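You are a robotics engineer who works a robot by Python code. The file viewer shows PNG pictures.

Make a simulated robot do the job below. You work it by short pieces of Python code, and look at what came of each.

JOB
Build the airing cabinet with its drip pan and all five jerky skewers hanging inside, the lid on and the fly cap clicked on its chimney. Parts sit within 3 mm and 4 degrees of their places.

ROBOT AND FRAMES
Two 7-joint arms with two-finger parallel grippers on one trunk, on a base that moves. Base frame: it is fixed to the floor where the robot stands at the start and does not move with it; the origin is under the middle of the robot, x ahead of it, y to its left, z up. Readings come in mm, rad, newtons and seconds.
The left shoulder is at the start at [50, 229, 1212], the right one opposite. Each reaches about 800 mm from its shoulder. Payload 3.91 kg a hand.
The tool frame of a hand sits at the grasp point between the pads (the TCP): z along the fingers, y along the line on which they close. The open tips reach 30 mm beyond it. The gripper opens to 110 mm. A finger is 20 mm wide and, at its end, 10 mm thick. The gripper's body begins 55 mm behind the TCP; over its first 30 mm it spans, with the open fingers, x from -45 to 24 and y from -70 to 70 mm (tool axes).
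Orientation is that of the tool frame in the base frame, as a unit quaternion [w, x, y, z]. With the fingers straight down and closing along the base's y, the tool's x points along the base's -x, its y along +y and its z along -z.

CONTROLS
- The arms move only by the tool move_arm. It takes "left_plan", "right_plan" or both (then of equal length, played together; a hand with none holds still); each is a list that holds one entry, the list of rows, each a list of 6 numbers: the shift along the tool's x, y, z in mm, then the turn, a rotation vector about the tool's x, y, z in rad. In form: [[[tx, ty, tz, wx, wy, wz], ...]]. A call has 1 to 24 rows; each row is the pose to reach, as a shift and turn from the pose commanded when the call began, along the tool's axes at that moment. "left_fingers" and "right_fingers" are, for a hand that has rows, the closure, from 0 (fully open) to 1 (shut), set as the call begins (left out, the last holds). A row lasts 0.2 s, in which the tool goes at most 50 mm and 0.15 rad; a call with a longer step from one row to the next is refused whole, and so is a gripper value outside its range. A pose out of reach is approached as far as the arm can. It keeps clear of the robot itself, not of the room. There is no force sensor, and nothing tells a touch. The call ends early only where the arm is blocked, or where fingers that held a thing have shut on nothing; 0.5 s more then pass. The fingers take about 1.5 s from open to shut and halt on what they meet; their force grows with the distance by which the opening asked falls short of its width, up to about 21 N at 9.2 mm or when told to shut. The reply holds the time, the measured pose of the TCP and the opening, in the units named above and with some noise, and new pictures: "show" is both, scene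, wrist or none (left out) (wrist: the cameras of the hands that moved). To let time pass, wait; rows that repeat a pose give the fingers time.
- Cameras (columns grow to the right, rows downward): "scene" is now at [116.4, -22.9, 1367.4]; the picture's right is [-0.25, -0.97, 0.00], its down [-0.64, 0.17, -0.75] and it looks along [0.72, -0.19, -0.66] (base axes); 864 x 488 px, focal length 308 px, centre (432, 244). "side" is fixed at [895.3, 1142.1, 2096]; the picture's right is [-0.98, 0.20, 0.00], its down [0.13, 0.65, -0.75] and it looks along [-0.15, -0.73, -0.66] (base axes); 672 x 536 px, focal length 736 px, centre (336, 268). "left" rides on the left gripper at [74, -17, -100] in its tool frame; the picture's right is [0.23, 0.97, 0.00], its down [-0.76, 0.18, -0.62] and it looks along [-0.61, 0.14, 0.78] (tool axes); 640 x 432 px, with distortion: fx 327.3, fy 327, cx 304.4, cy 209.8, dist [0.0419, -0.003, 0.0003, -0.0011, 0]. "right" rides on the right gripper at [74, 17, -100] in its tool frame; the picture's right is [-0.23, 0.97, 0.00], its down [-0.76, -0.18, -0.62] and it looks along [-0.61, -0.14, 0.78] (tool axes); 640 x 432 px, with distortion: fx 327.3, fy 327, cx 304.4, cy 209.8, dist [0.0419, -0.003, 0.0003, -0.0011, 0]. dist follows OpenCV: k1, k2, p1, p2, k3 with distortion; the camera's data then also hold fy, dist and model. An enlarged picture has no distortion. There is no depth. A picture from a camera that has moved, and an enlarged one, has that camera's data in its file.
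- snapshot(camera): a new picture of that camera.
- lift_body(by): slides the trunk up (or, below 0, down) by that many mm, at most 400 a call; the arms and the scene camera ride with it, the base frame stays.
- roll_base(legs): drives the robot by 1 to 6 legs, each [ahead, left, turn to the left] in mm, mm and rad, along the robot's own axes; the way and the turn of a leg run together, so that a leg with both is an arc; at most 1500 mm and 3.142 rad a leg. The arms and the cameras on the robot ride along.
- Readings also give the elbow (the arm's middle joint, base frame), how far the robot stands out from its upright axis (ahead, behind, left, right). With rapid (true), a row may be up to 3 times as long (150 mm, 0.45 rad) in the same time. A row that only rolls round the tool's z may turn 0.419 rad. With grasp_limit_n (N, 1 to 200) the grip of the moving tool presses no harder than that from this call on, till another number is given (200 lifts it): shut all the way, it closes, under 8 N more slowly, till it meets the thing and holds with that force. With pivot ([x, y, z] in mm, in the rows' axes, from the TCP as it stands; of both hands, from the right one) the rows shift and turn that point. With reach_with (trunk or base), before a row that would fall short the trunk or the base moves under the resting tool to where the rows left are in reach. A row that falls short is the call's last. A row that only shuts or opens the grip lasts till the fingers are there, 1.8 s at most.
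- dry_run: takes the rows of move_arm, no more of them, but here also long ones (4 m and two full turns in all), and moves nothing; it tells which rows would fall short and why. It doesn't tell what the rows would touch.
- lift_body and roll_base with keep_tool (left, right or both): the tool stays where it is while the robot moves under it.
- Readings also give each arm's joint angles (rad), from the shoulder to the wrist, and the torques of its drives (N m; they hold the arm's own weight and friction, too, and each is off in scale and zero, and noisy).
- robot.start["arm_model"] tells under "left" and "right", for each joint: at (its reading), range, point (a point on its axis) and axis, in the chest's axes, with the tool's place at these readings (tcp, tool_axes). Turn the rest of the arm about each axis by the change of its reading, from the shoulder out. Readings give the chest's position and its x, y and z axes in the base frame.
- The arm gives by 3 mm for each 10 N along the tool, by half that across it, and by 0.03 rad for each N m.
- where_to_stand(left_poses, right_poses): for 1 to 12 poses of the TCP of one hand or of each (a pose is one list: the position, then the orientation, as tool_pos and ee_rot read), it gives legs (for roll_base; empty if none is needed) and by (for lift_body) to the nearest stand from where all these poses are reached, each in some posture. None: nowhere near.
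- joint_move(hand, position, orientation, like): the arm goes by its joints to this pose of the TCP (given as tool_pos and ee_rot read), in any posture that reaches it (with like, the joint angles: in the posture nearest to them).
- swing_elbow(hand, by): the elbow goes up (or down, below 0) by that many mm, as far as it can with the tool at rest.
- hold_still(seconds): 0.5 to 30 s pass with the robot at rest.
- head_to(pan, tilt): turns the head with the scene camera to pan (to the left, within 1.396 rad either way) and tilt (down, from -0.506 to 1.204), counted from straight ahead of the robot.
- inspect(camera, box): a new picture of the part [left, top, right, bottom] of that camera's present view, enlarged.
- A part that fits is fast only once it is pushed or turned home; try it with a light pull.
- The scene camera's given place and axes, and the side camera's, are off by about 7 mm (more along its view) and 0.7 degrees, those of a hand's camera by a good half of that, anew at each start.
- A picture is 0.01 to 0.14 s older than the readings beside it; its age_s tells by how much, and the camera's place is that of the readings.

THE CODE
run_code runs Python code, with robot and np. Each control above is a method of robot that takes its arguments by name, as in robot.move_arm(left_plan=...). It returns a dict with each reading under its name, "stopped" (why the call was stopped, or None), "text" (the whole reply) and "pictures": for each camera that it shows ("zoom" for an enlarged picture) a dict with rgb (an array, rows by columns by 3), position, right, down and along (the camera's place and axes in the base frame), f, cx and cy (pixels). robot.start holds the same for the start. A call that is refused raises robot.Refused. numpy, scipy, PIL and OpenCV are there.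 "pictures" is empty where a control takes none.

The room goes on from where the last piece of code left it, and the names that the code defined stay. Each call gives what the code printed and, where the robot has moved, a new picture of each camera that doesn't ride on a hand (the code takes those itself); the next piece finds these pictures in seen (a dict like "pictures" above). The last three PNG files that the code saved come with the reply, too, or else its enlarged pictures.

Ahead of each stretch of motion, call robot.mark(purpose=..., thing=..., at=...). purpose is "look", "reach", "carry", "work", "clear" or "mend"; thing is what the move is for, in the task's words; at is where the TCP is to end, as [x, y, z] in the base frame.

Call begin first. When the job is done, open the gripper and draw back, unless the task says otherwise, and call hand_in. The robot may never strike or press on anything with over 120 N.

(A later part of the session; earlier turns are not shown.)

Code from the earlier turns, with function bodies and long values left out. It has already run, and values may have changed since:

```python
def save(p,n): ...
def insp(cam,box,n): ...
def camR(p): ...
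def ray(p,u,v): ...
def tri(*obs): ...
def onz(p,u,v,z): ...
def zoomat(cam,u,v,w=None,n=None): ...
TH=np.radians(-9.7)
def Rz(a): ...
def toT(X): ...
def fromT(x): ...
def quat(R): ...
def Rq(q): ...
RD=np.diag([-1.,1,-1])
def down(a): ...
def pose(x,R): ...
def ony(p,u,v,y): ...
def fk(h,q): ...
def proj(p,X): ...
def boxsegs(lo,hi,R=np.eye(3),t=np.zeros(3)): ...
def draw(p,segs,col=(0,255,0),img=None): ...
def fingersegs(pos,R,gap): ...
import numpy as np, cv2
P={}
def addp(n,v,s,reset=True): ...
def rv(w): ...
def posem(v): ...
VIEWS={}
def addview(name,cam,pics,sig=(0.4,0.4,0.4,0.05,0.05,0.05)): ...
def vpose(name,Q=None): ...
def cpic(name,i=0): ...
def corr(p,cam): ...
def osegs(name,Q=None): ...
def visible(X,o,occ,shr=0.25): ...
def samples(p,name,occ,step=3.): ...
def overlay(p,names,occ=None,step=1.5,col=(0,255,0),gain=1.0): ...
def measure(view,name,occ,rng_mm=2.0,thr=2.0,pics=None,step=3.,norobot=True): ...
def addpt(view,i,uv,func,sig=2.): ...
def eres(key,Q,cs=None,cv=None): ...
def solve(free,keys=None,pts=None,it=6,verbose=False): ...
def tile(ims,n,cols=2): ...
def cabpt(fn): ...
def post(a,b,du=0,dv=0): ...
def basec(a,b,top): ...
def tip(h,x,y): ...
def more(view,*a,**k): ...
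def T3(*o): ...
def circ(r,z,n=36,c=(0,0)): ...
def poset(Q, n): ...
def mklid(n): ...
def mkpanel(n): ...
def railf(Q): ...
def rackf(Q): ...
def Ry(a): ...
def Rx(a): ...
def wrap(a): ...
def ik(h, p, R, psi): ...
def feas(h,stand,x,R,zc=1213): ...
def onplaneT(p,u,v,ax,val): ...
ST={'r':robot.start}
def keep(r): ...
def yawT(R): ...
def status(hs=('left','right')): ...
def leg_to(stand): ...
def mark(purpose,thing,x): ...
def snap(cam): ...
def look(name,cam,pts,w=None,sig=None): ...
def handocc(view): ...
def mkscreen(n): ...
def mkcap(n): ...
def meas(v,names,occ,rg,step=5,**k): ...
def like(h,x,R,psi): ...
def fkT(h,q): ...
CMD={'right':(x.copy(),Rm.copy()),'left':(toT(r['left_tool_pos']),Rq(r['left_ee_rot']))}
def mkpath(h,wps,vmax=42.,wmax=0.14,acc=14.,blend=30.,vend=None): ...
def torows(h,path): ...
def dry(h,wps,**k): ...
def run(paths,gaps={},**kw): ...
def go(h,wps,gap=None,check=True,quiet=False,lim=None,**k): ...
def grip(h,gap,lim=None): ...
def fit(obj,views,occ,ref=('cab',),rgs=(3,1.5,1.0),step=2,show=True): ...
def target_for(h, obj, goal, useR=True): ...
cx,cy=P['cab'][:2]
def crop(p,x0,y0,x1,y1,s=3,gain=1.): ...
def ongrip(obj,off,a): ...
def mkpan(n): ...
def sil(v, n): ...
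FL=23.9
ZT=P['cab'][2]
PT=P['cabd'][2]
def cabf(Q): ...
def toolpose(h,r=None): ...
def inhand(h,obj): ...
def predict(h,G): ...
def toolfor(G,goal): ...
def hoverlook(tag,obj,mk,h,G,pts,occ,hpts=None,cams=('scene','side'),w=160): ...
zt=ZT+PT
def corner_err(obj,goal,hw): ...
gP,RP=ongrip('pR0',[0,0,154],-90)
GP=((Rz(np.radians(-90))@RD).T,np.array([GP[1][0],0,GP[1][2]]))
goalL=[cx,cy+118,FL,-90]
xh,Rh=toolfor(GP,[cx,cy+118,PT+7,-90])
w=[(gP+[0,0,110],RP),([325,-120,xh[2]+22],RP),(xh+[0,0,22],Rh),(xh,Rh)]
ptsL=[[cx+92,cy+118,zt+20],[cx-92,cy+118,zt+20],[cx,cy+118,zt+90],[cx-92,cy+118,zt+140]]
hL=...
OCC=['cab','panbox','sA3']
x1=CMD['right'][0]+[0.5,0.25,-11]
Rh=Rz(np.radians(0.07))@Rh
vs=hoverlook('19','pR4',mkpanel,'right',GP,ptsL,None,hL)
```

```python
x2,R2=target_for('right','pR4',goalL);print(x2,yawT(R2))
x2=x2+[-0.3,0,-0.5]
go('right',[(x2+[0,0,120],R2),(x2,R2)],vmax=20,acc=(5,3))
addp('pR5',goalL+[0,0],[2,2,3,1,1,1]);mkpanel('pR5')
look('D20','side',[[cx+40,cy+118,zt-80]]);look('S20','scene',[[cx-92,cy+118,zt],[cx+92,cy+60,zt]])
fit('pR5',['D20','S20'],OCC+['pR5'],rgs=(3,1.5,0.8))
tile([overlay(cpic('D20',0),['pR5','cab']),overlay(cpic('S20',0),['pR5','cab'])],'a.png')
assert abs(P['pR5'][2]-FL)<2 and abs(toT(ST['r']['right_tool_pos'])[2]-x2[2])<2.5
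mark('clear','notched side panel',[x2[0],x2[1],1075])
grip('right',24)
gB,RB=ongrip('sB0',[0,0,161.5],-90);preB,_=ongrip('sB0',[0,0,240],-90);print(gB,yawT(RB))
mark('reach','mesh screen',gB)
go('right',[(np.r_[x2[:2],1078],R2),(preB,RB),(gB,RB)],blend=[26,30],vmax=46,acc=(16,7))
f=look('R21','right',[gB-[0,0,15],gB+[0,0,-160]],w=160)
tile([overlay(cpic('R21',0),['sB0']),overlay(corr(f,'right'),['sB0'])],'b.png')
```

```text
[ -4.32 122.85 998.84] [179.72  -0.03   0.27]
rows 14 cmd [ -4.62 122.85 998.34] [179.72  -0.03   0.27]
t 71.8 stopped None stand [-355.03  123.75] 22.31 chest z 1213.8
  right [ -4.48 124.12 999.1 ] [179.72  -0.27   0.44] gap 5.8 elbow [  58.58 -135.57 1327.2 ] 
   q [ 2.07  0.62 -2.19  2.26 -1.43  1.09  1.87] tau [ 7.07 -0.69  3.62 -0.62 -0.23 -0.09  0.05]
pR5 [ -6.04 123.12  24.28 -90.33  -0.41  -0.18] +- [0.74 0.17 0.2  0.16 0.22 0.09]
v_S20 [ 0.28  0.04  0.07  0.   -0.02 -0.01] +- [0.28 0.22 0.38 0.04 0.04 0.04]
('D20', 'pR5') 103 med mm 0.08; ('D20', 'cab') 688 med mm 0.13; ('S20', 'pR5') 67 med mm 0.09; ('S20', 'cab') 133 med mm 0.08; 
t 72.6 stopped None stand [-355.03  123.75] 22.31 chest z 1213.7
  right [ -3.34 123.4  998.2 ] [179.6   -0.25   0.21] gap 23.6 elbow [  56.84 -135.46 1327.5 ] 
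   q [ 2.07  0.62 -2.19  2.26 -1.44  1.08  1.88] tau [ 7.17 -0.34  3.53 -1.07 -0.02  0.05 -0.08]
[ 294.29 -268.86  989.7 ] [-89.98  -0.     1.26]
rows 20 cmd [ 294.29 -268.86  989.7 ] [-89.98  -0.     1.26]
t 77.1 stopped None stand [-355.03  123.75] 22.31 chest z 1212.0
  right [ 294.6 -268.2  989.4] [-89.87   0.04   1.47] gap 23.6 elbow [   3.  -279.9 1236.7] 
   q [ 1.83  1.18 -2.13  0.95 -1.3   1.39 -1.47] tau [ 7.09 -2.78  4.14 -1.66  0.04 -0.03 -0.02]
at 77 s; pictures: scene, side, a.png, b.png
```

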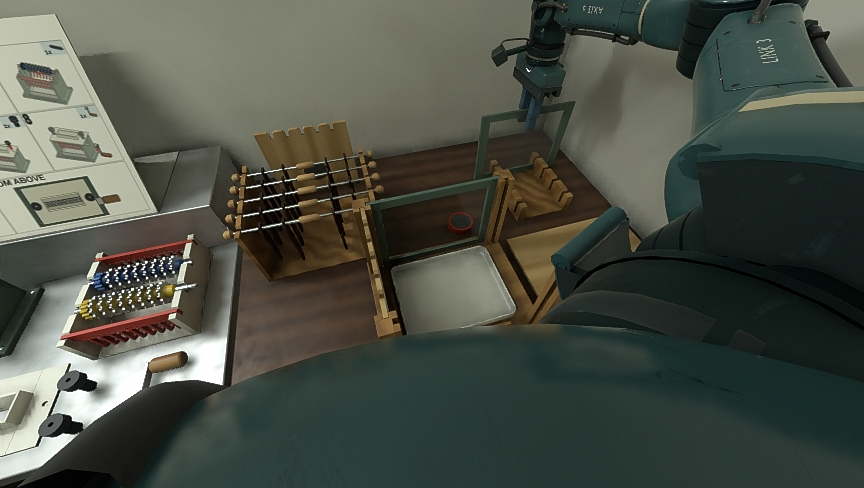

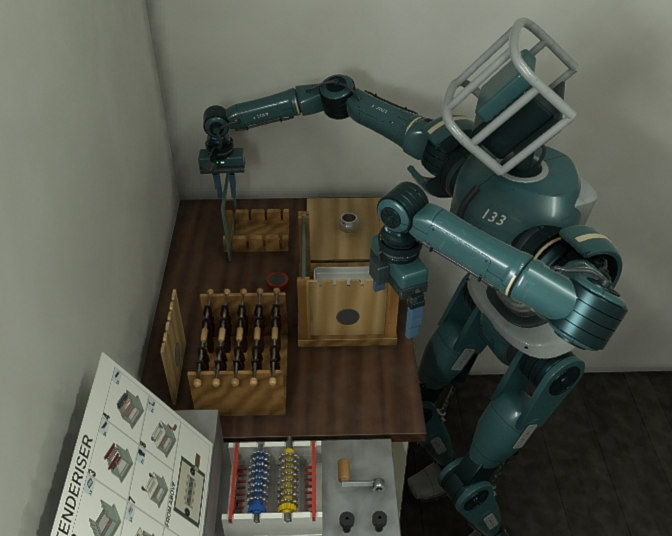

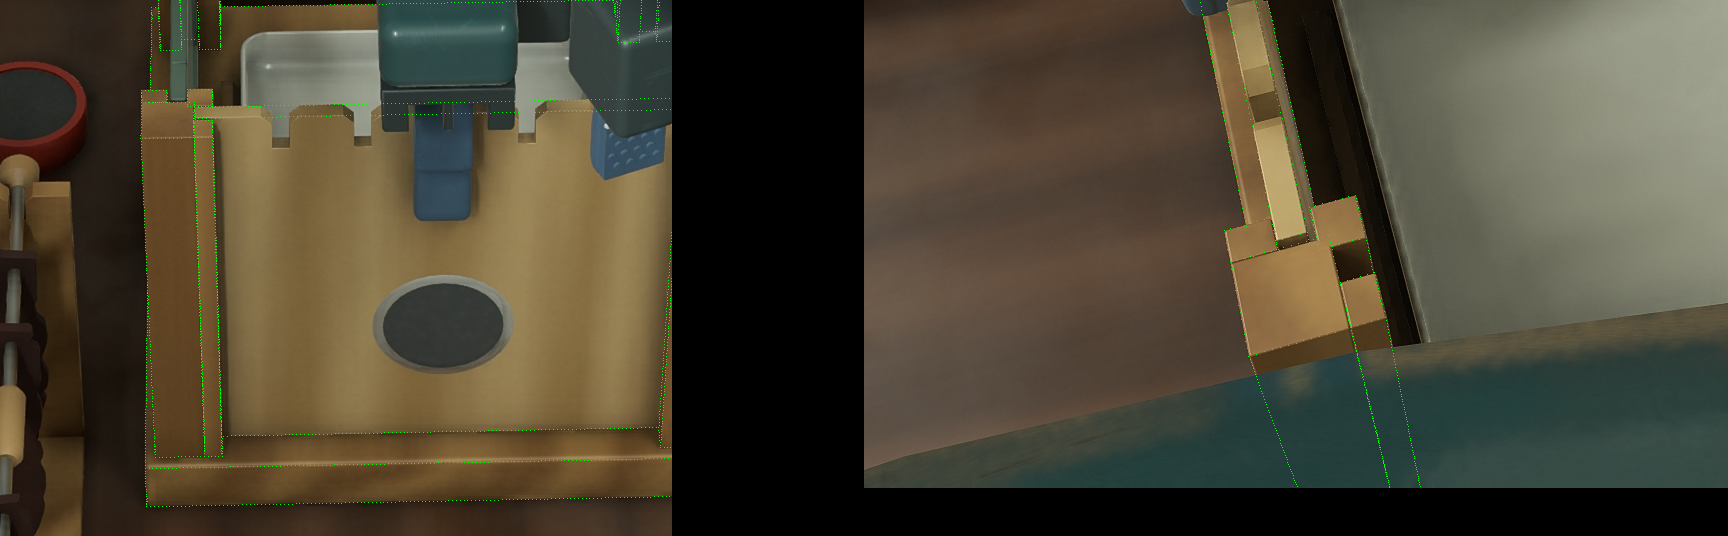

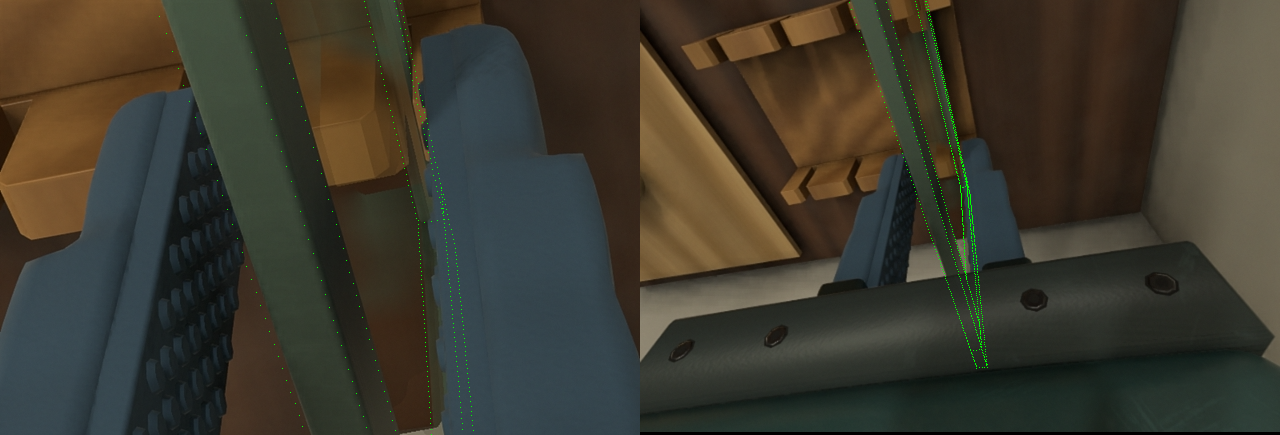

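```python
grip('right',0)
GB=inhand('right','sB0');print(GB)
GB=((Rz(np.radians(-90))@RD).T,np.array([GB[1][0],0,GB[1][2]]))
goalF=[cx-98,cy,FL,0]
mark('carry','mesh screen',toolfor(GB,goalF)[0])
up,_=ongrip('sB0',[0,0,235],-90)
wr=[(up,RB),([170,-150,1200],down(-90)),([70,-35,1202],down(-90))]
wl=[([-109,657,1225],down(22.3+70))]
kr=dict(blend=[20,50],vmax=30,acc=(5,5))
print(dry('right',wr,**kr),dry('left',wl))
pr=mkpath('right',wr,**kr);pl=mkpath('left',wl,vmax=22,wmax=0.09,acc=4);print(len(pr),len(pl))
```

```text
t 77.8 stopped None stand [-355.03  123.75] 22.31 chest z 1212.0
  right [ 294.37 -268.03  989.4 ] [-89.96   0.11   1.55] gap 5.6 elbow [   3.  -279.9 1236.7] 
   q [ 1.82  1.18 -2.13  0.95 -1.29  1.39 -1.47] tau [ 7.26 -2.56  4.26 -2.12 -0.11 -0.17 -0.05]
(array([[-0.  ,  1.  ,  0.  ],
       [ 1.  ,  0.  , -0.01],
       [-0.01,  0.  , -1.  ]]), array([ -1.14,   0.74, 161.2 ]))
(21, 'every row is in reach') (12, 'every row is in reach')
21 19
at 78 s; pictures: scene, side
```

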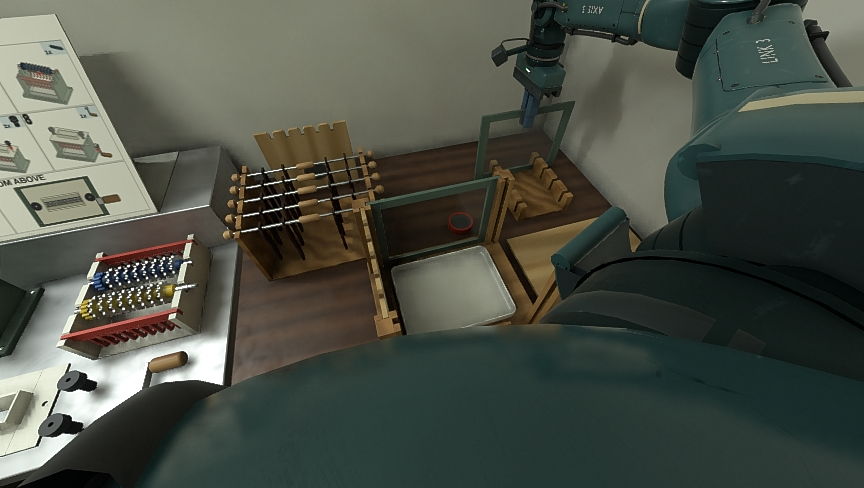

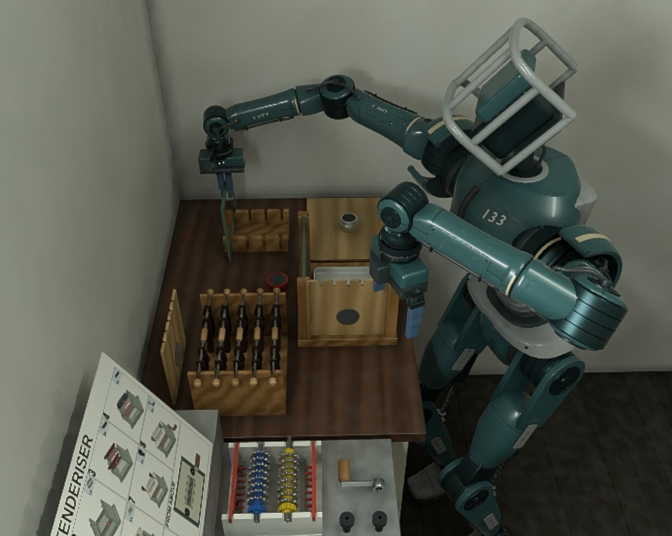

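```python
run({'right':pr,'left':pl},{'left':28});status()
assert 5<ST['r']['right_finger_gap']<7
lg=leg_to((-359,120,-31));print(lg)
r=keep(robot.roll_base(legs=[lg],keep_tool='right'));print(r['stopped']);status()
r=keep(robot.head_to(pan=0.25,tilt=0.72));status();print(r['text'])
```

```text
t 82.3 stopped None stand [-355.03  123.75] 22.31 chest z 1212.2
  left [-108.94  656.33 1226.  ] [92.32 -0.    0.  ] gap 28.1 elbow [-395.74  640.88 1323.9 ] 
   q [ 2.42  1.09 -2.07  1.54 -1.21  1.85 -1.51] tau [ 9.47 -7.67  5.2  -1.44  0.33 -0.13  0.02]
  right [  70.6   -33.79 1201.7 ] [-89.96  -0.     0.  ] gap 5.6 elbow [ -39.52 -297.61 1306.4 ] 
   q [ 2.46  1.21 -1.95  2.07 -1.09  1.83 -0.32] tau [ 5.09 -4.78  4.37 -2.51 -0.11 -0.02 -0.02]
[-3.8139055767941823, -4.190981199995266, -0.9303490055616921]
None
t 90.2 stopped None stand [-360.43  117.35] -31.27 chest z 1210.8
  left [ 216.25  234.69 1226.5 ] [38.66 -0.21 -0.09] gap 28.1 elbow [  32.04  459.47 1324.9 ] 
   q [ 2.42  1.09 -2.07  1.54 -1.21  1.85 -1.51] tau [ 9.16 -6.82  5.23 -1.43  0.3  -0.14 -0.02]
  right [  68.44  -34.77 1201.5 ] [-90.53  -0.16  -0.01] gap 5.6 elbow [-181.5  -198.21 1361.5 ] 
   q [ 2.09 -0.11 -1.73  1.09 -1.02  1.64 -0.94] tau [ 9.95  2.91  3.94 -3.2  -0.09  0.06 -0.01]
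t 91.9 stopped None stand [-360.43  117.35] -31.27 chest z 1210.8
  left [ 216.25  234.69 1226.5 ] [38.66 -0.21 -0.09] gap 28.1 elbow [  32.04  459.47 1324.9 ] 
   q [ 2.42  1.09 -2.07  1.54 -1.21  1.85 -1.51] tau [ 9.19 -7.17  5.08 -1.51  0.31 -0.18  0.  ]
  right [  68.5   -35.16 1201.7 ] [-90.53  -0.07  -0.09] gap 5.6 elbow [-181.5  -198.21 1361.5 ] 
   q [ 2.09 -0.1  -1.73  1.09 -1.02  1.64 -0.94] tau [ 9.79  3.3   4.24 -3.26 -0.07  0.03  0.01]
t: 91.9
left_tool_pos: [868.2, 68.5, 1226.5]
left_ee_rot: [0.0, -0.25, 0.968, -0.002]
left_finger_gap: 28.1
left_joint angles: [2.423, 1.091, -2.07, 1.538, -1.21, 1.854, -1.515]
left_joint torques: [9.19, -7.17, 5.08, -1.51, 0.31, -0.18, 0.0]
left_elbow: [724.5, 321.1, 1324.9]
right_tool_pos: [677.1, -172.6, 1201.7]
right_ee_rot: [0.001, 0.767, 0.641, 0.0]
right_finger_gap: 5.6
right_joint angles: [2.094, -0.105, -1.726, 1.091, -1.016, 1.635, -0.935]
right_joint torques: [9.79, 3.3, 4.24, -3.26, -0.07, 0.03, 0.01]
right_elbow: [403.2, -291.2, 1361.5]
trunk travel left (down, up): [-432.0, 71.0]
robot x, y, heading: [280.0, 50.0, -0.715]
stands out: [509.0, 295.0, 561.0, 295.0]
chest position: [279.8, 50.9, 1210.8]
chest axes: [[0.7547, -0.6561, -0.0001], [0.6561, 0.7547, 0.0], [0.0001, 0.0, 1.0]]
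head pan, tilt: [0.248, 0.721]
at 92 s; pictures: scene, side
```

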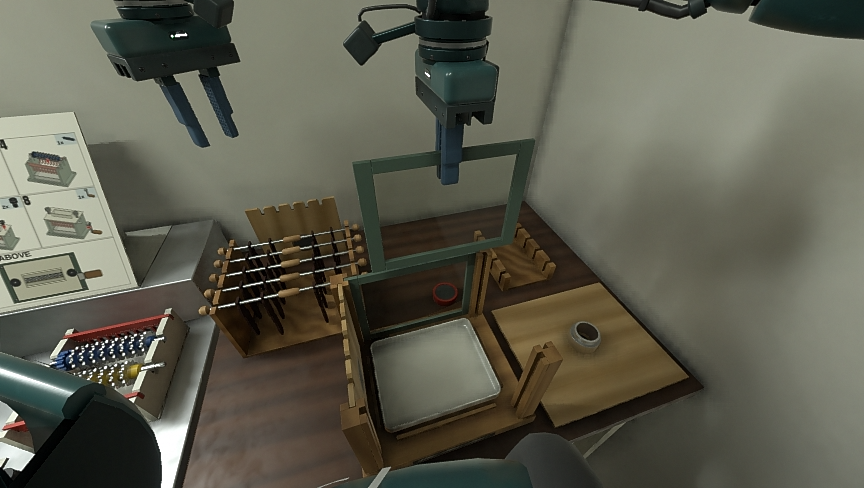

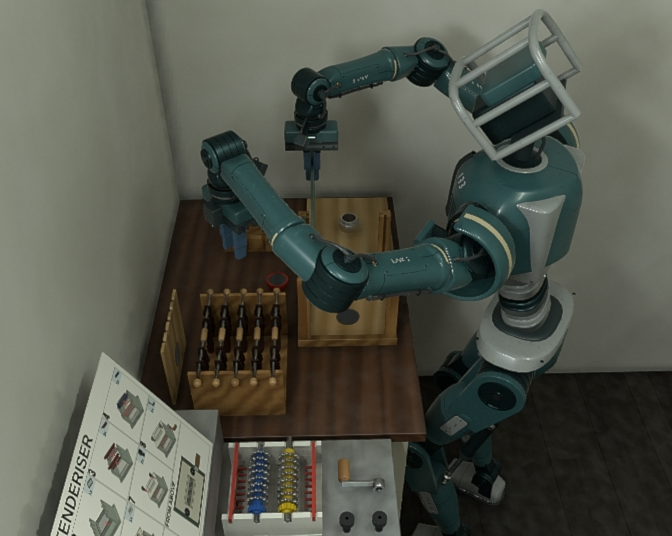

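```python
r=ST['r']
for h in ('left','right'): CMD[h]=(toT(r[h+'_tool_pos']),Rq(r[h+'_ee_rot']))
xh,Rh=toolfor(GB,[cx-98,cy,PT+5,0]);print(xh)
go('right',[(xh+[0,0,22],Rh),(xh,Rh)],blend=14,vmax=26,acc=(6,3))
ptsF=[[cx-98,cy+112,zt+5],[cx-98,cy-112,zt+10],[cx-98,cy+100,zt+160],[cx-98,cy-100,zt+150],[cx-98,cy,zt+10],[cx+98,cy-112,zt-80]]
hF=[[cx-98,cy+30,zt+7],[cx-98,cy+20,zt+170],[cx-98,cy-112,zt-120],[cx+98,cy-112,zt-20],[cx+98,cy-112,zt-140],[cx-115,cy,ZT+20]]
vs=hoverlook('22','sB1',mkscreen,'right',GB,ptsF,None,hF,cams=('scene',))
OCC=['cab','panbox','sA3','pR5']
fit('sB1',vs,OCC+['sB1'],rgs=(3,2,1.2,0.8))
print(corner_err('sB1',[cx-98,cy,PT,0],111.3))
tile([overlay(cpic('S22',0),['sB1','cab']),overlay(cpic('S22',1),['sB1','cab']),overlay(cpic('R22',0),['sB1','cab']),overlay(corr(VIEWS['R22']['full'],'right'),['sB1','cab'])],'a.png')
```

```text
[-103.31    6.52 1179.08]
rows 15 cmd [-103.31    6.52 1179.08] [-90.  -0.   0.]
t 95.3 stopped None stand [-360.43  117.35] -31.27 chest z 1210.8
  right [-104.5     5.98 1178.8 ] [-89.96   0.13   0.34] gap 5.6 elbow [-243.48 -257.   1399.8 ] 
   q [ 2.23  0.17 -1.62  1.9  -0.93  1.43 -0.44] tau [ 6.62  2.53  4.39 -3.94 -0.02  0.16 -0.03]
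pred [-105.45    5.22  197.4     0.04    0.13    0.34]
sB1 [-104.38    4.41  196.45    0.14    0.07    0.32] +- [0.07 0.11 0.19 0.04 0.06 0.03]
v_S22 [ 0.02  0.46  0.31 -0.   -0.01  0.  ] +- [0.16 0.18 0.17 0.02 0.02 0.02]
v_R22 [-0.45  0.14 -0.72  0.02  0.14  0.01] +- [0.18 0.27 0.2  0.04 0.02 0.03]
('S22', 'sB1') 797 med mm 0.08; ('S22', 'cab') 933 med mm 0.08; ('R22', 'sB1') 321 med mm 0.05; ('R22', 'cab') 1390 med mm 0.12; 
[array([-1.35, -0.97,  3.91]), array([-0.8 , -0.97,  3.63])]
at 95 s; pictures: scene, side, a.png
```

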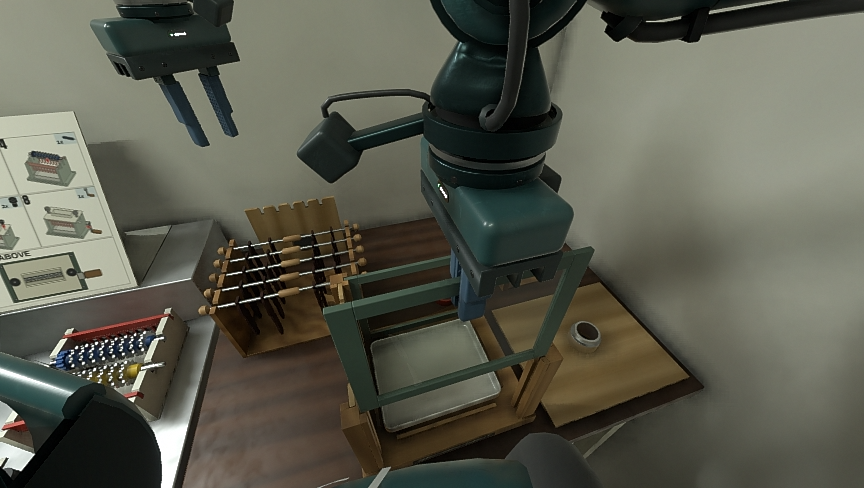

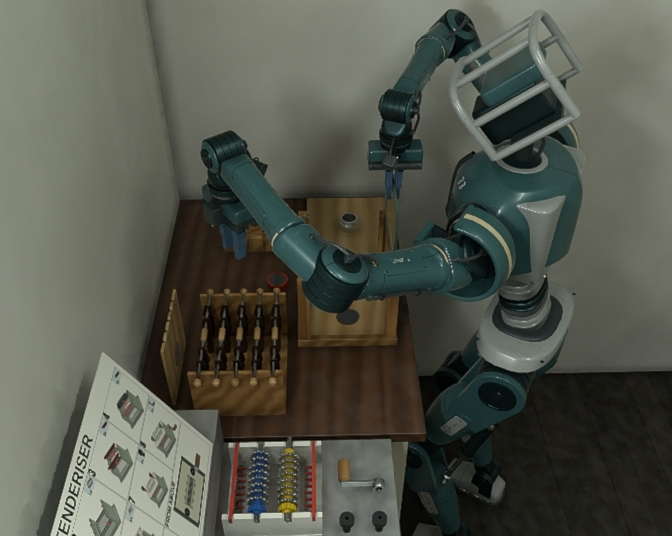

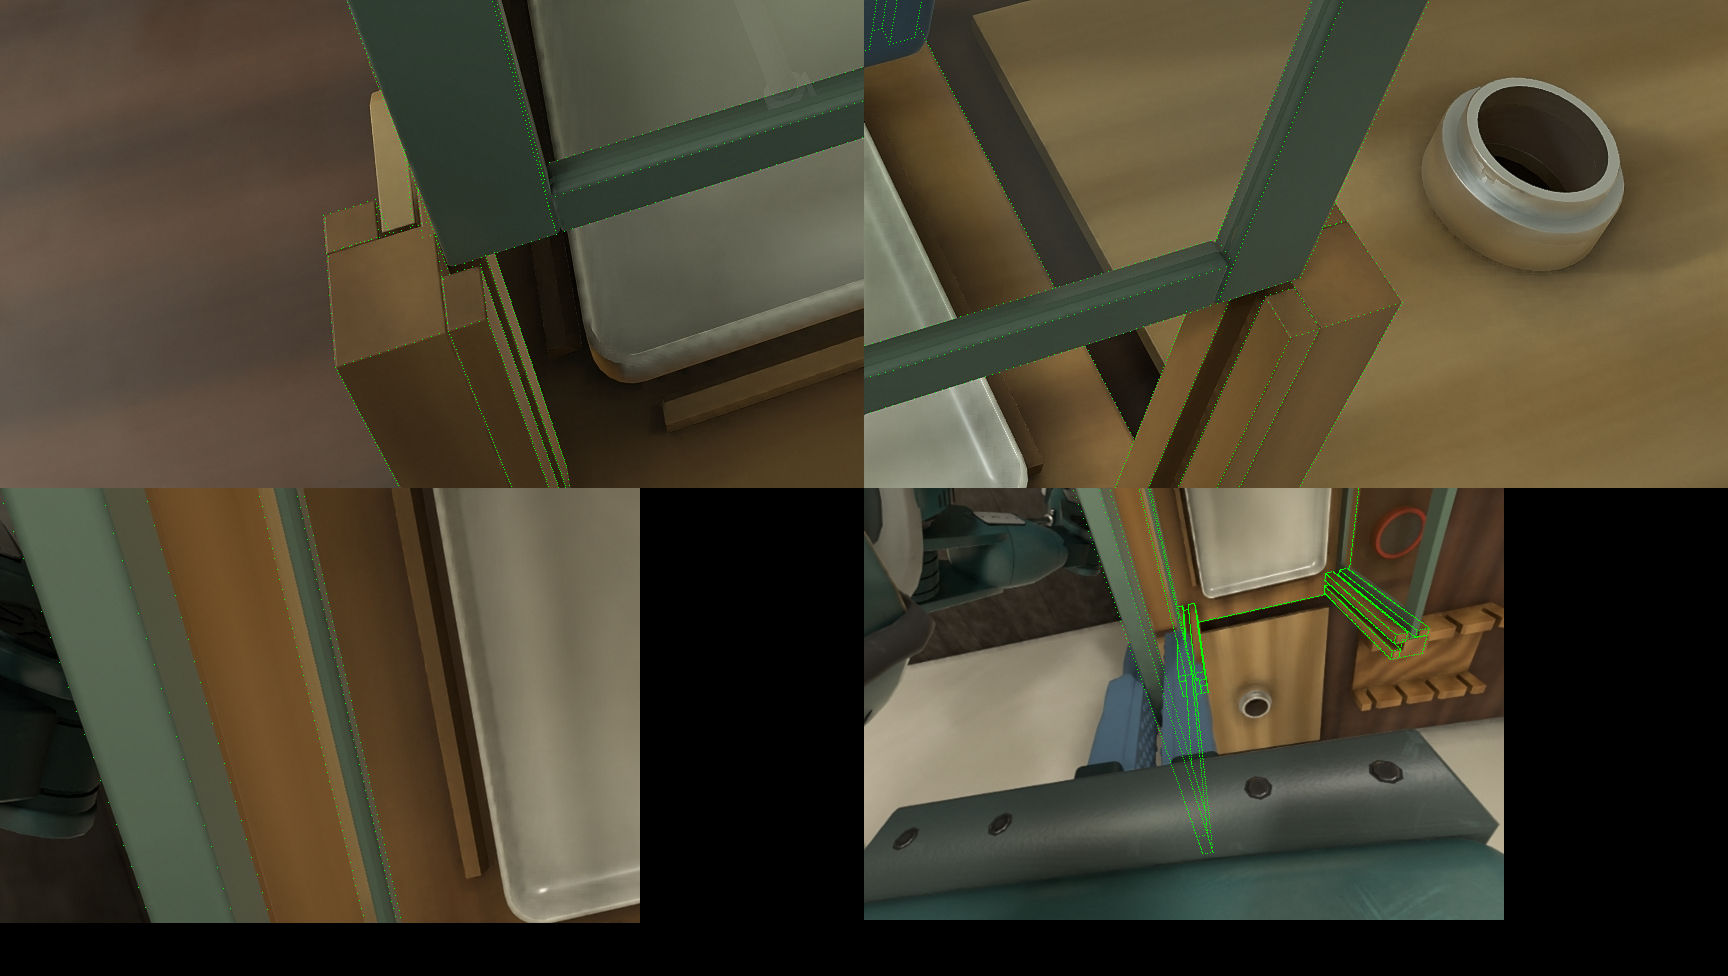

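```python
x1=CMD['right'][0]+[0.5,0.6,-1.8];Rh=Rz(np.radians(-0.05))@Rh
go('right',[(x1,Rh)],vmax=2,acc=1.2)
vs=hoverlook('23','sB2',mkscreen,'right',GB,ptsF,None,hF,cams=('scene',))
P['sB2']=P['sB1']+[0.8,0.8,-1.8,0,0,0]
fit('sB2',vs,OCC+['sB2'],rgs=(2.5,2,1.2,0.8))
print(corner_err('sB2',[cx-98,cy,PT,0],111.3))
tile([overlay(cpic('S23',0),['sB2','cab']),overlay(cpic('S23',1),['sB2','cab'])],'a.png')
```

```text
rows 3 cmd [-102.81    7.12 1177.28] [-90.05  -0.     0.  ]
t 96.2 stopped None stand [-360.43  117.35] -31.27 chest z 1210.7
  right [-103.44    4.54 1176.6 ] [-89.96   0.13   0.34] gap 5.6 elbow [-242.31 -258.52 1399.4 ] 
   q [ 2.23  0.16 -1.62  1.9  -0.93  1.43 -0.45] tau [ 6.82  1.87  4.22 -4.06 -0.06  0.07 -0.05]
pred [-104.39    3.77  195.2     0.04    0.13    0.34]
sB2 [-103.46    4.33  195.42    0.17    0.13    0.3 ] +- [0.07 0.12 0.19 0.04 0.06 0.03]
v_S23 [ 0.04  0.45  0.32 -0.   -0.    0.  ] +- [0.16 0.18 0.17 0.02 0.02 0.02]
v_R23 [-0.08  0.68  0.32 -0.01  0.05 -0.04] +- [0.19 0.28 0.2  0.04 0.02 0.04]
('S23', 'sB2') 789 med mm 0.08; ('S23', 'cab') 941 med mm 0.08; ('R23', 'sB2') 333 med mm 0.05; ('R23', 'cab') 1375 med mm 0.13; 
[array([-0.48, -1.05,  2.98]), array([ 0.17, -1.05,  2.49])]
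at 96 s; pictures: scene, side, a.png
```

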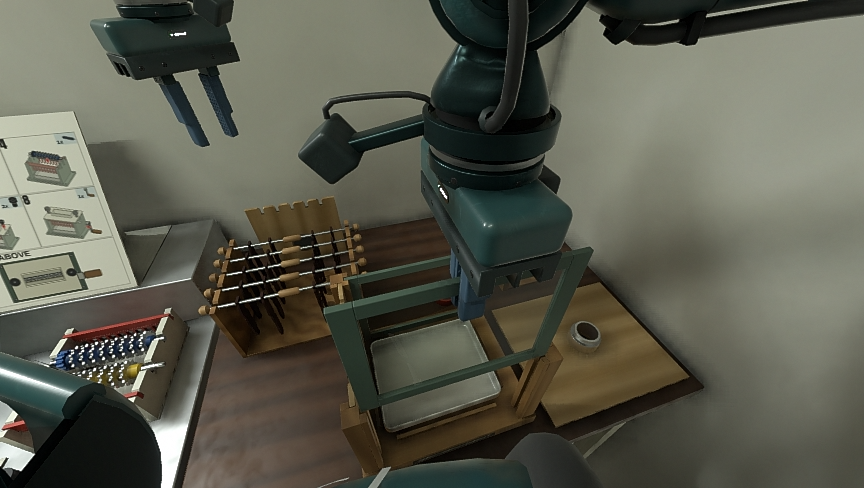

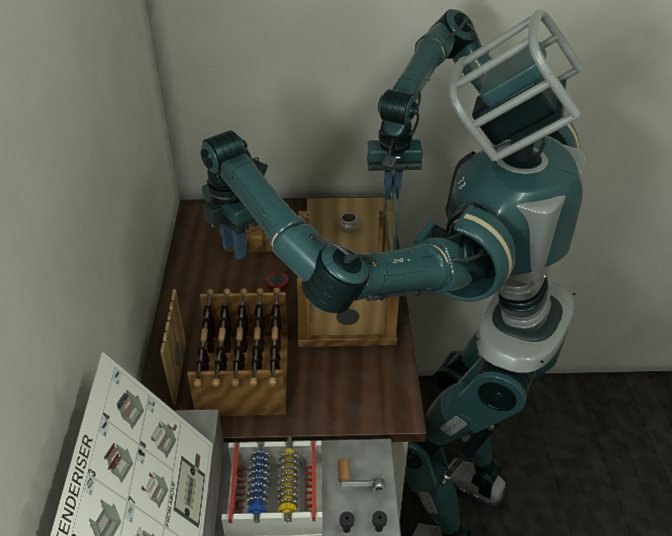

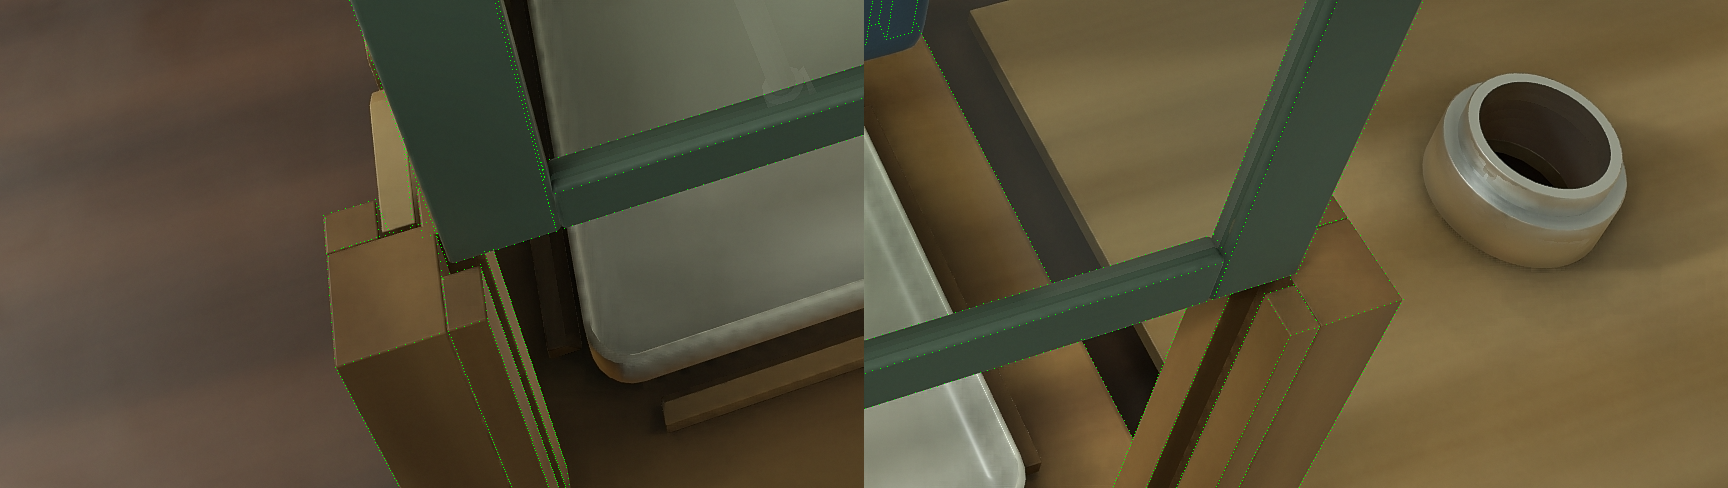

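```python
c0=CMD['right'][0]
go('right',[(c0+[0,0.7,-1.2],Rh),(c0+[0,0.6,-11],Rh)],vmax=4,acc=1.5,blend=0)
vs=hoverlook('24','sB3',mkscreen,'right',GB,ptsF,None,hF,cams=('scene',))
P['sB3']=P['sB2']+[0,0.8,-11,0,0,0]
fit('sB3',vs,OCC+['sB3'],rgs=(2.5,2,1.2,0.8))
print(corner_err('sB3',[cx-98,cy,PT,0],111.3))
tile([overlay(cpic('S24',0),['sB3','cab']),overlay(cpic('S24',1),['sB3','cab'])],'a.png')
```

```text
rows 6 cmd [-102.81    7.72 1166.28] [-90.05  -0.     0.  ]
t 97.5 stopped None stand [-360.43  117.35] -31.27 chest z 1210.7
  right [-101.75    7.67 1165.8 ] [-90.03   0.13   0.34] gap 5.6 elbow [-241.45 -258.17 1393.8 ] 
   q [ 2.21  0.16 -1.64  1.92 -0.95  1.41 -0.43] tau [ 6.62  2.25  4.13 -3.24 -0.14 -0.06 -0.04]
pred [-102.69    6.91  184.4    -0.03    0.13    0.34]
sB3 [-102.52    5.39  184.91    0.17    0.3     0.36] +- [0.08 0.11 0.2  0.04 0.05 0.03]
v_S24 [ 0.05  0.46  0.31 -0.   -0.01 -0.  ] +- [0.17 0.18 0.17 0.02 0.02 0.02]
v_R24 [-0.09 -0.59  0.8  -0.    0.05 -0.  ] +- [0.2  0.31 0.22 0.04 0.03 0.04]
('S24', 'sB3') 824 med mm 0.09; ('S24', 'cab') 935 med mm 0.08; ('R24', 'sB3') 285 med mm 0.08; ('R24', 'cab') 960 med mm 0.12; 
[array([ 0.46,  0.01, -7.18]), array([ 1.11,  0.01, -8.35])]
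at 98 s; pictures: scene, side, a.png
```

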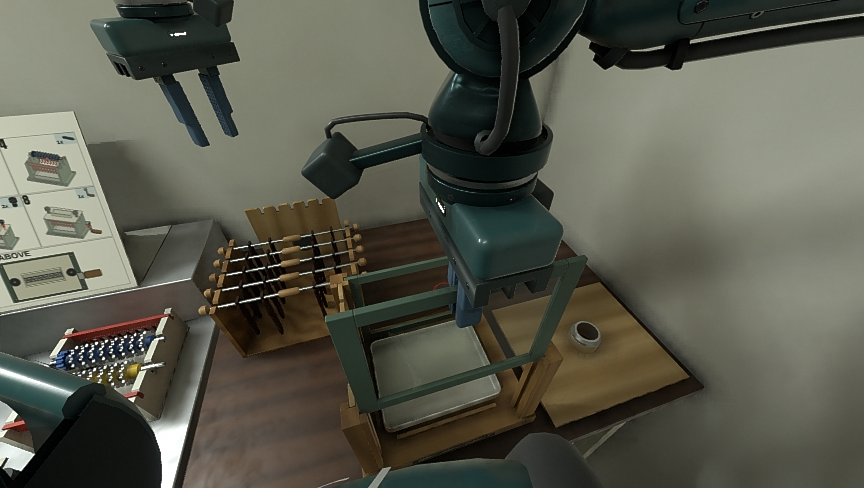

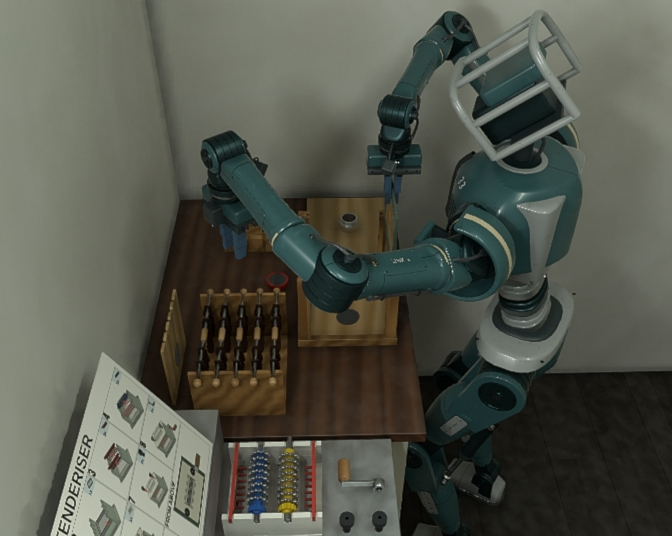

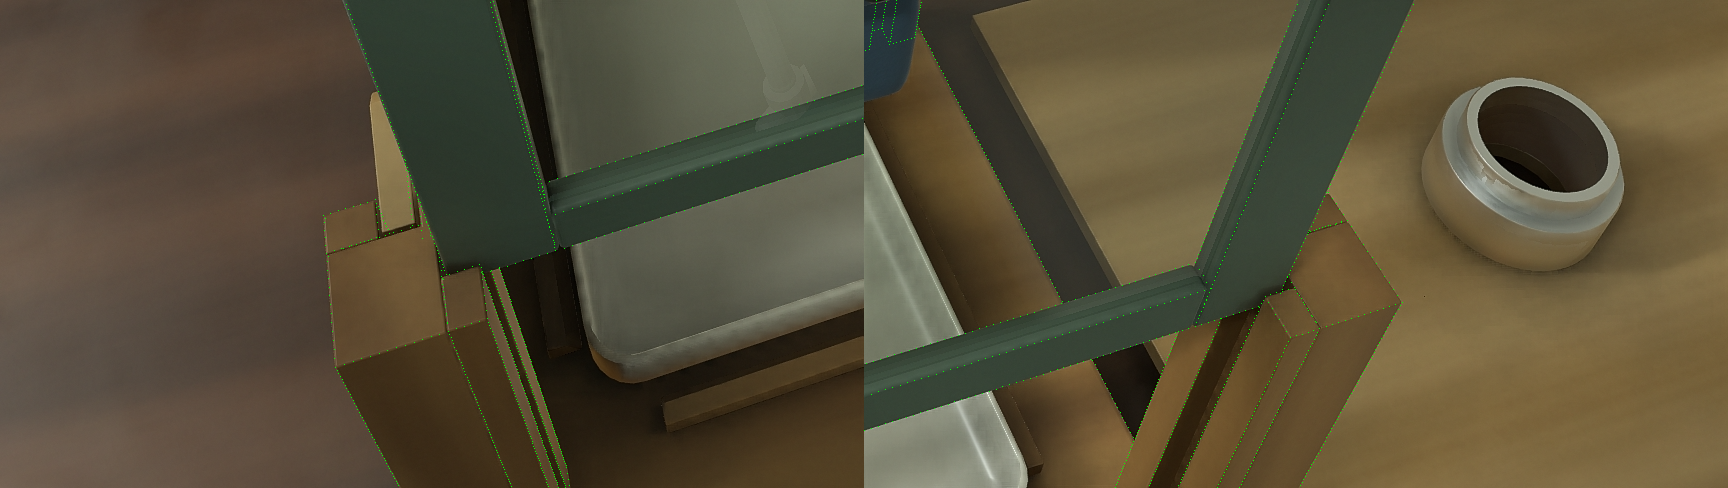

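```python
x2=np.array([-103.5,7.4,1004.9]);R2=Rz(TH)@Rx(np.radians(-0.12))@Rz(-TH)@Rz(np.radians(-0.1))@Rh
go('right',[(x2+[0,0,125],R2),(x2,R2)],vmax=20,acc=(5,3))
addp('sB4',goalF+[0,0],[2,2,3,1,1,1]);mkscreen('sB4')
look('S25','scene',[[cx-98,cy+112,zt-15],[cx-98,cy-112,zt-40],[cx-98,cy,zt-130],[cx+98,cy-112,zt-80]])
fit('sB4',['S25'],OCC+['sB4'],rgs=(2,1.5,0.8))
tile([overlay(cpic('S25',0),['sB4','cab']),overlay(cpic('S25',1),['sB4','cab'])],'a.png')
assert abs(P['sB4'][2]-FL)<2 and abs(toT(ST['r']['right_tool_pos'])[2]-x2[2])<2.5
mark('clear','mesh screen',[x2[0],x2[1],1075])
grip('right',40)
go('right',[(np.r_[x2[:2],1075],R2)],gap=80)
p=zoomat('side',445,420,150,'b.png')
```

```text
rows 14 cmd [-103.5    7.4 1004.9] [-90.15  -0.12   0.  ]
t 100.6 stopped None stand [-360.43  117.35] -31.27 chest z 1212.7
  right [-104.19    6.54 1005.6 ] [-90.03   0.15   0.18] gap 5.6 elbow [-188.96 -242.4  1333.1 ] 
   q [ 2.    0.04 -1.95  2.04 -1.31  1.07 -0.26] tau [ 7.42  1.76  4.04 -1.15  0.04  0.12  0.01]
sB4 [-102.45    4.35   18.88    0.03    0.06    0.33] +- [0.12 0.11 0.39 0.05 0.06 0.04]
v_S25 [ 0.19  0.28  0.33  0.02 -0.01  0.01] +- [0.2  0.22 0.18 0.03 0.02 0.03]
('S25', 'sB4') 735 med mm 0.08; ('S25', 'cab') 723 med mm 0.12; 
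Traceback (most recent call last):
  File "code54", line 7, in <module>
    assert abs(P['sB4'][2]-FL)<2 and abs(toT(ST['r']['right_tool_pos'])[2]-x2[2])<2.5
           ^^^^^^^^^^^^^^^^^^^^^^^^^^^^^^^^^^^^^^^^^^^^^^^^^^^^^^^^^^^^^^^^^^^^^^^^^^
AssertionError
at 101 s; pictures: scene, side, a.png
```

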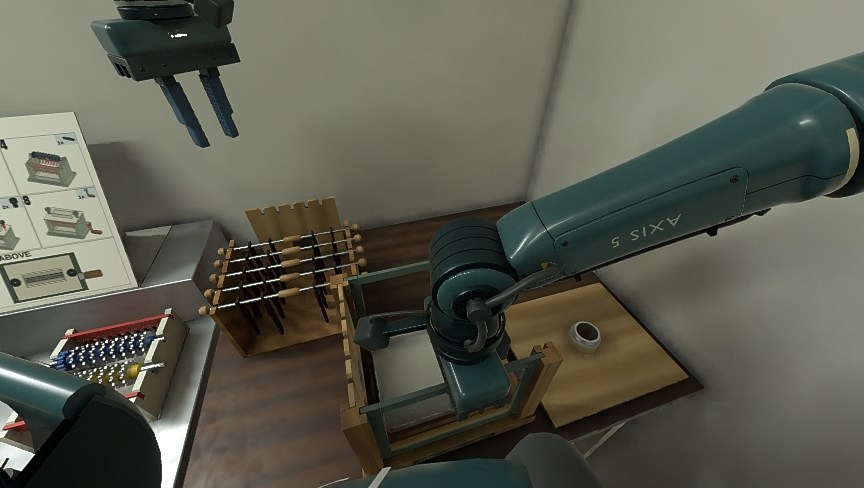

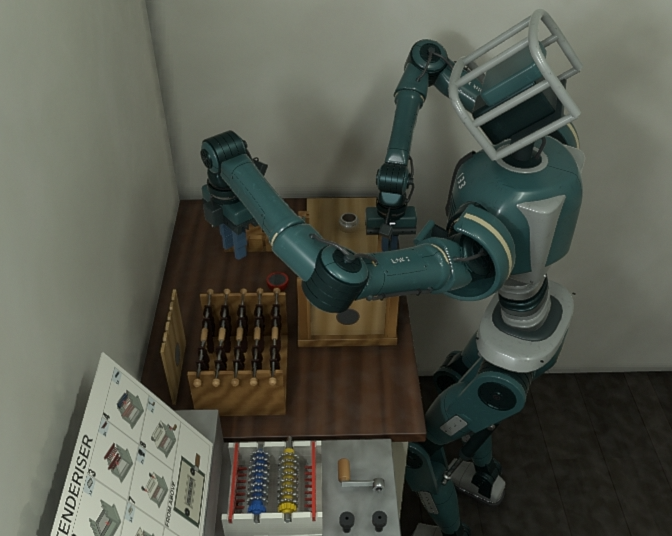

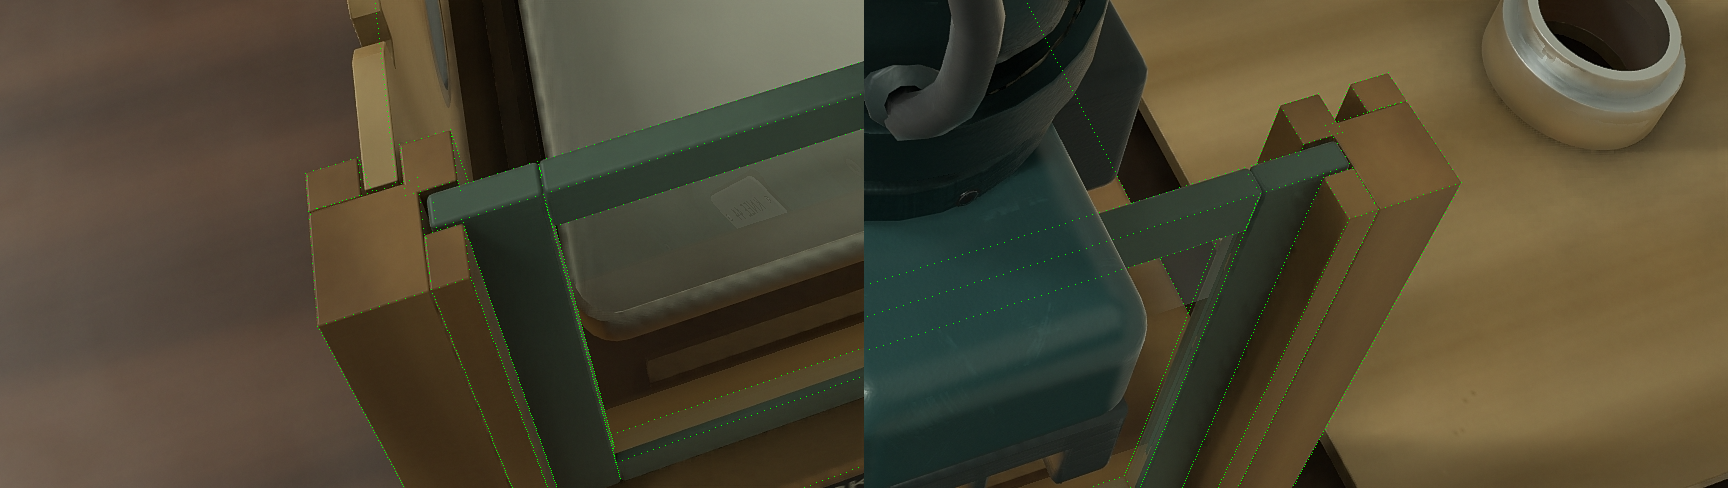

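```python
P['sB4']=np.array(goalF+[0,0],float)
mark('clear','mesh screen',[x2[0],x2[1],1075])
run({'right':[CMD['right']]*2+mkpath('right',[(np.r_[x2[:2],1075],R2)],acc=(6,14))},{'right':80});status()
p=zoomat('side',445,420,150,'b.png')
f=snap('right');save(f,'a.png')
print(dry('right',[([-25,-288,1100],down(-45))]))
```

```text
t 103.7 stopped None stand [-360.43  117.35] -31.27 chest z 1213.1
  left [ 216.25  234.69 1226.5 ] [38.66 -0.21 -0.09] gap 28.1 elbow [  35.55  454.39 1322.  ] 
   q [ 2.42  1.09 -2.07  1.54 -1.21  1.85 -1.51] tau [ 8.9  -6.68  5.04 -1.42  0.33 -0.14  0.01]
  right [-103.48    6.56 1075.4 ] [-90.03   0.15   0.18] gap 80.1 elbow [-217.45 -253.77 1368.3 ] 
   q [ 2.11  0.1  -1.81  2.03 -1.13  1.2  -0.34] tau [ 7.29  1.51  3.93 -2.69 -0.06 -0.01 -0.03]
(11, 'every row is in reach')
at 104 s; pictures: scene, side, b.png, a.png
```

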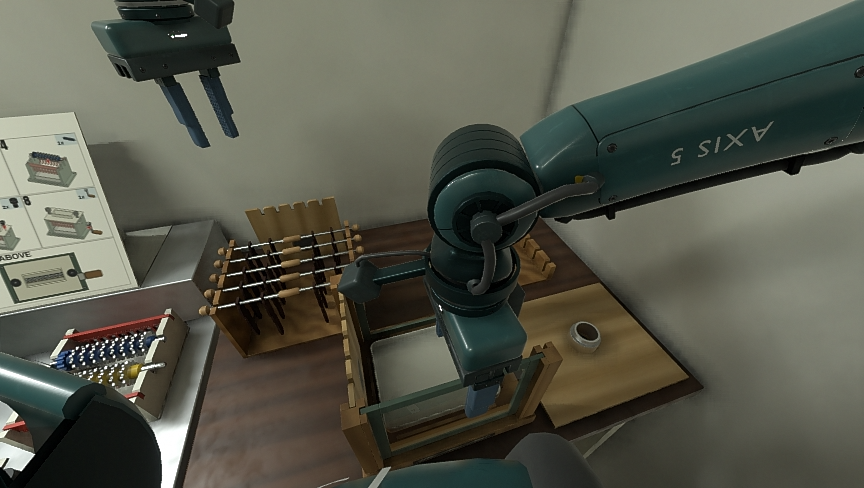

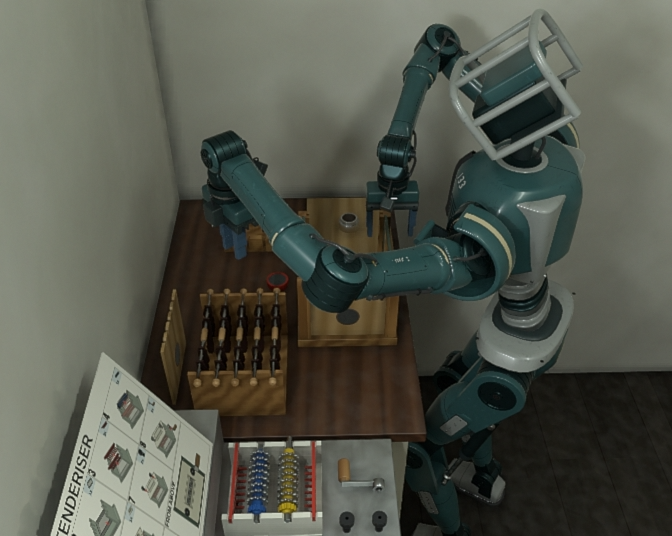

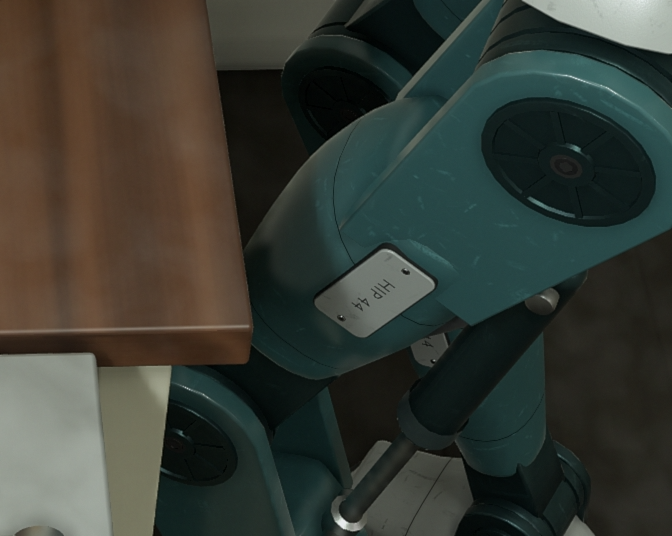

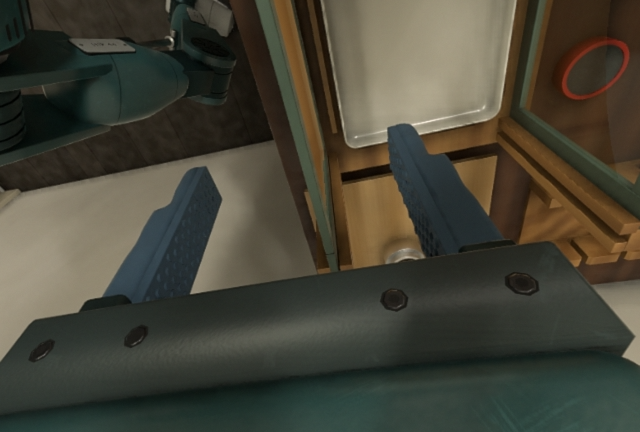

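```python
gL,RL=ongrip('pL0',[0,0,154],90);print(gL)
mark('reach','notched side panel',gL)
lg=leg_to((-363,148,-37.5));print(lg)
r=keep(robot.roll_base(legs=[lg]));status()
for h in ('left','right'): CMD[h]=(toT(r[h+'_tool_pos']),Rq(r[h+'_ee_rot']))
wr=[([-30,-290,1080],down(-35))]
wl=[(gL+[0,0,110],RL),(gL+[0,0,52],RL)]
print(dry('right',wr),dry('left',wl+[(gL,RL),(gL+[0,0,170],RL)]))
```

```text
[374.79 208.81 974.2 ]
[-19.443541507232283, 23.852487168573838, -0.1087954069413235]
t 104.8 stopped None stand [-363.69  148.34] -37.23 chest z 1212.6
  left [ 222.64  205.04 1225.8 ] [32.43 -0.11 -0.04] gap 28.1 elbow [  66.8  443.7 1325.1] 
   q [ 2.42  1.09 -2.07  1.54 -1.21  1.85 -1.51] tau [ 9.41 -6.68  5.24 -1.45  0.31 -0.16  0.  ]
  right [-119.74    9.66 1074.9 ] [-96.24   0.07   0.25] gap 80.1 elbow [-257.63 -234.16 1365.7 ] 
   q [ 2.11  0.1  -1.81  2.03 -1.13  1.2  -0.34] tau [ 7.19  1.89  4.14 -2.39 -0.07 -0.02 -0.04]
(11, 'every row is in reach') (17, 'every row is in reach')
at 105 s; pictures: scene, side
```

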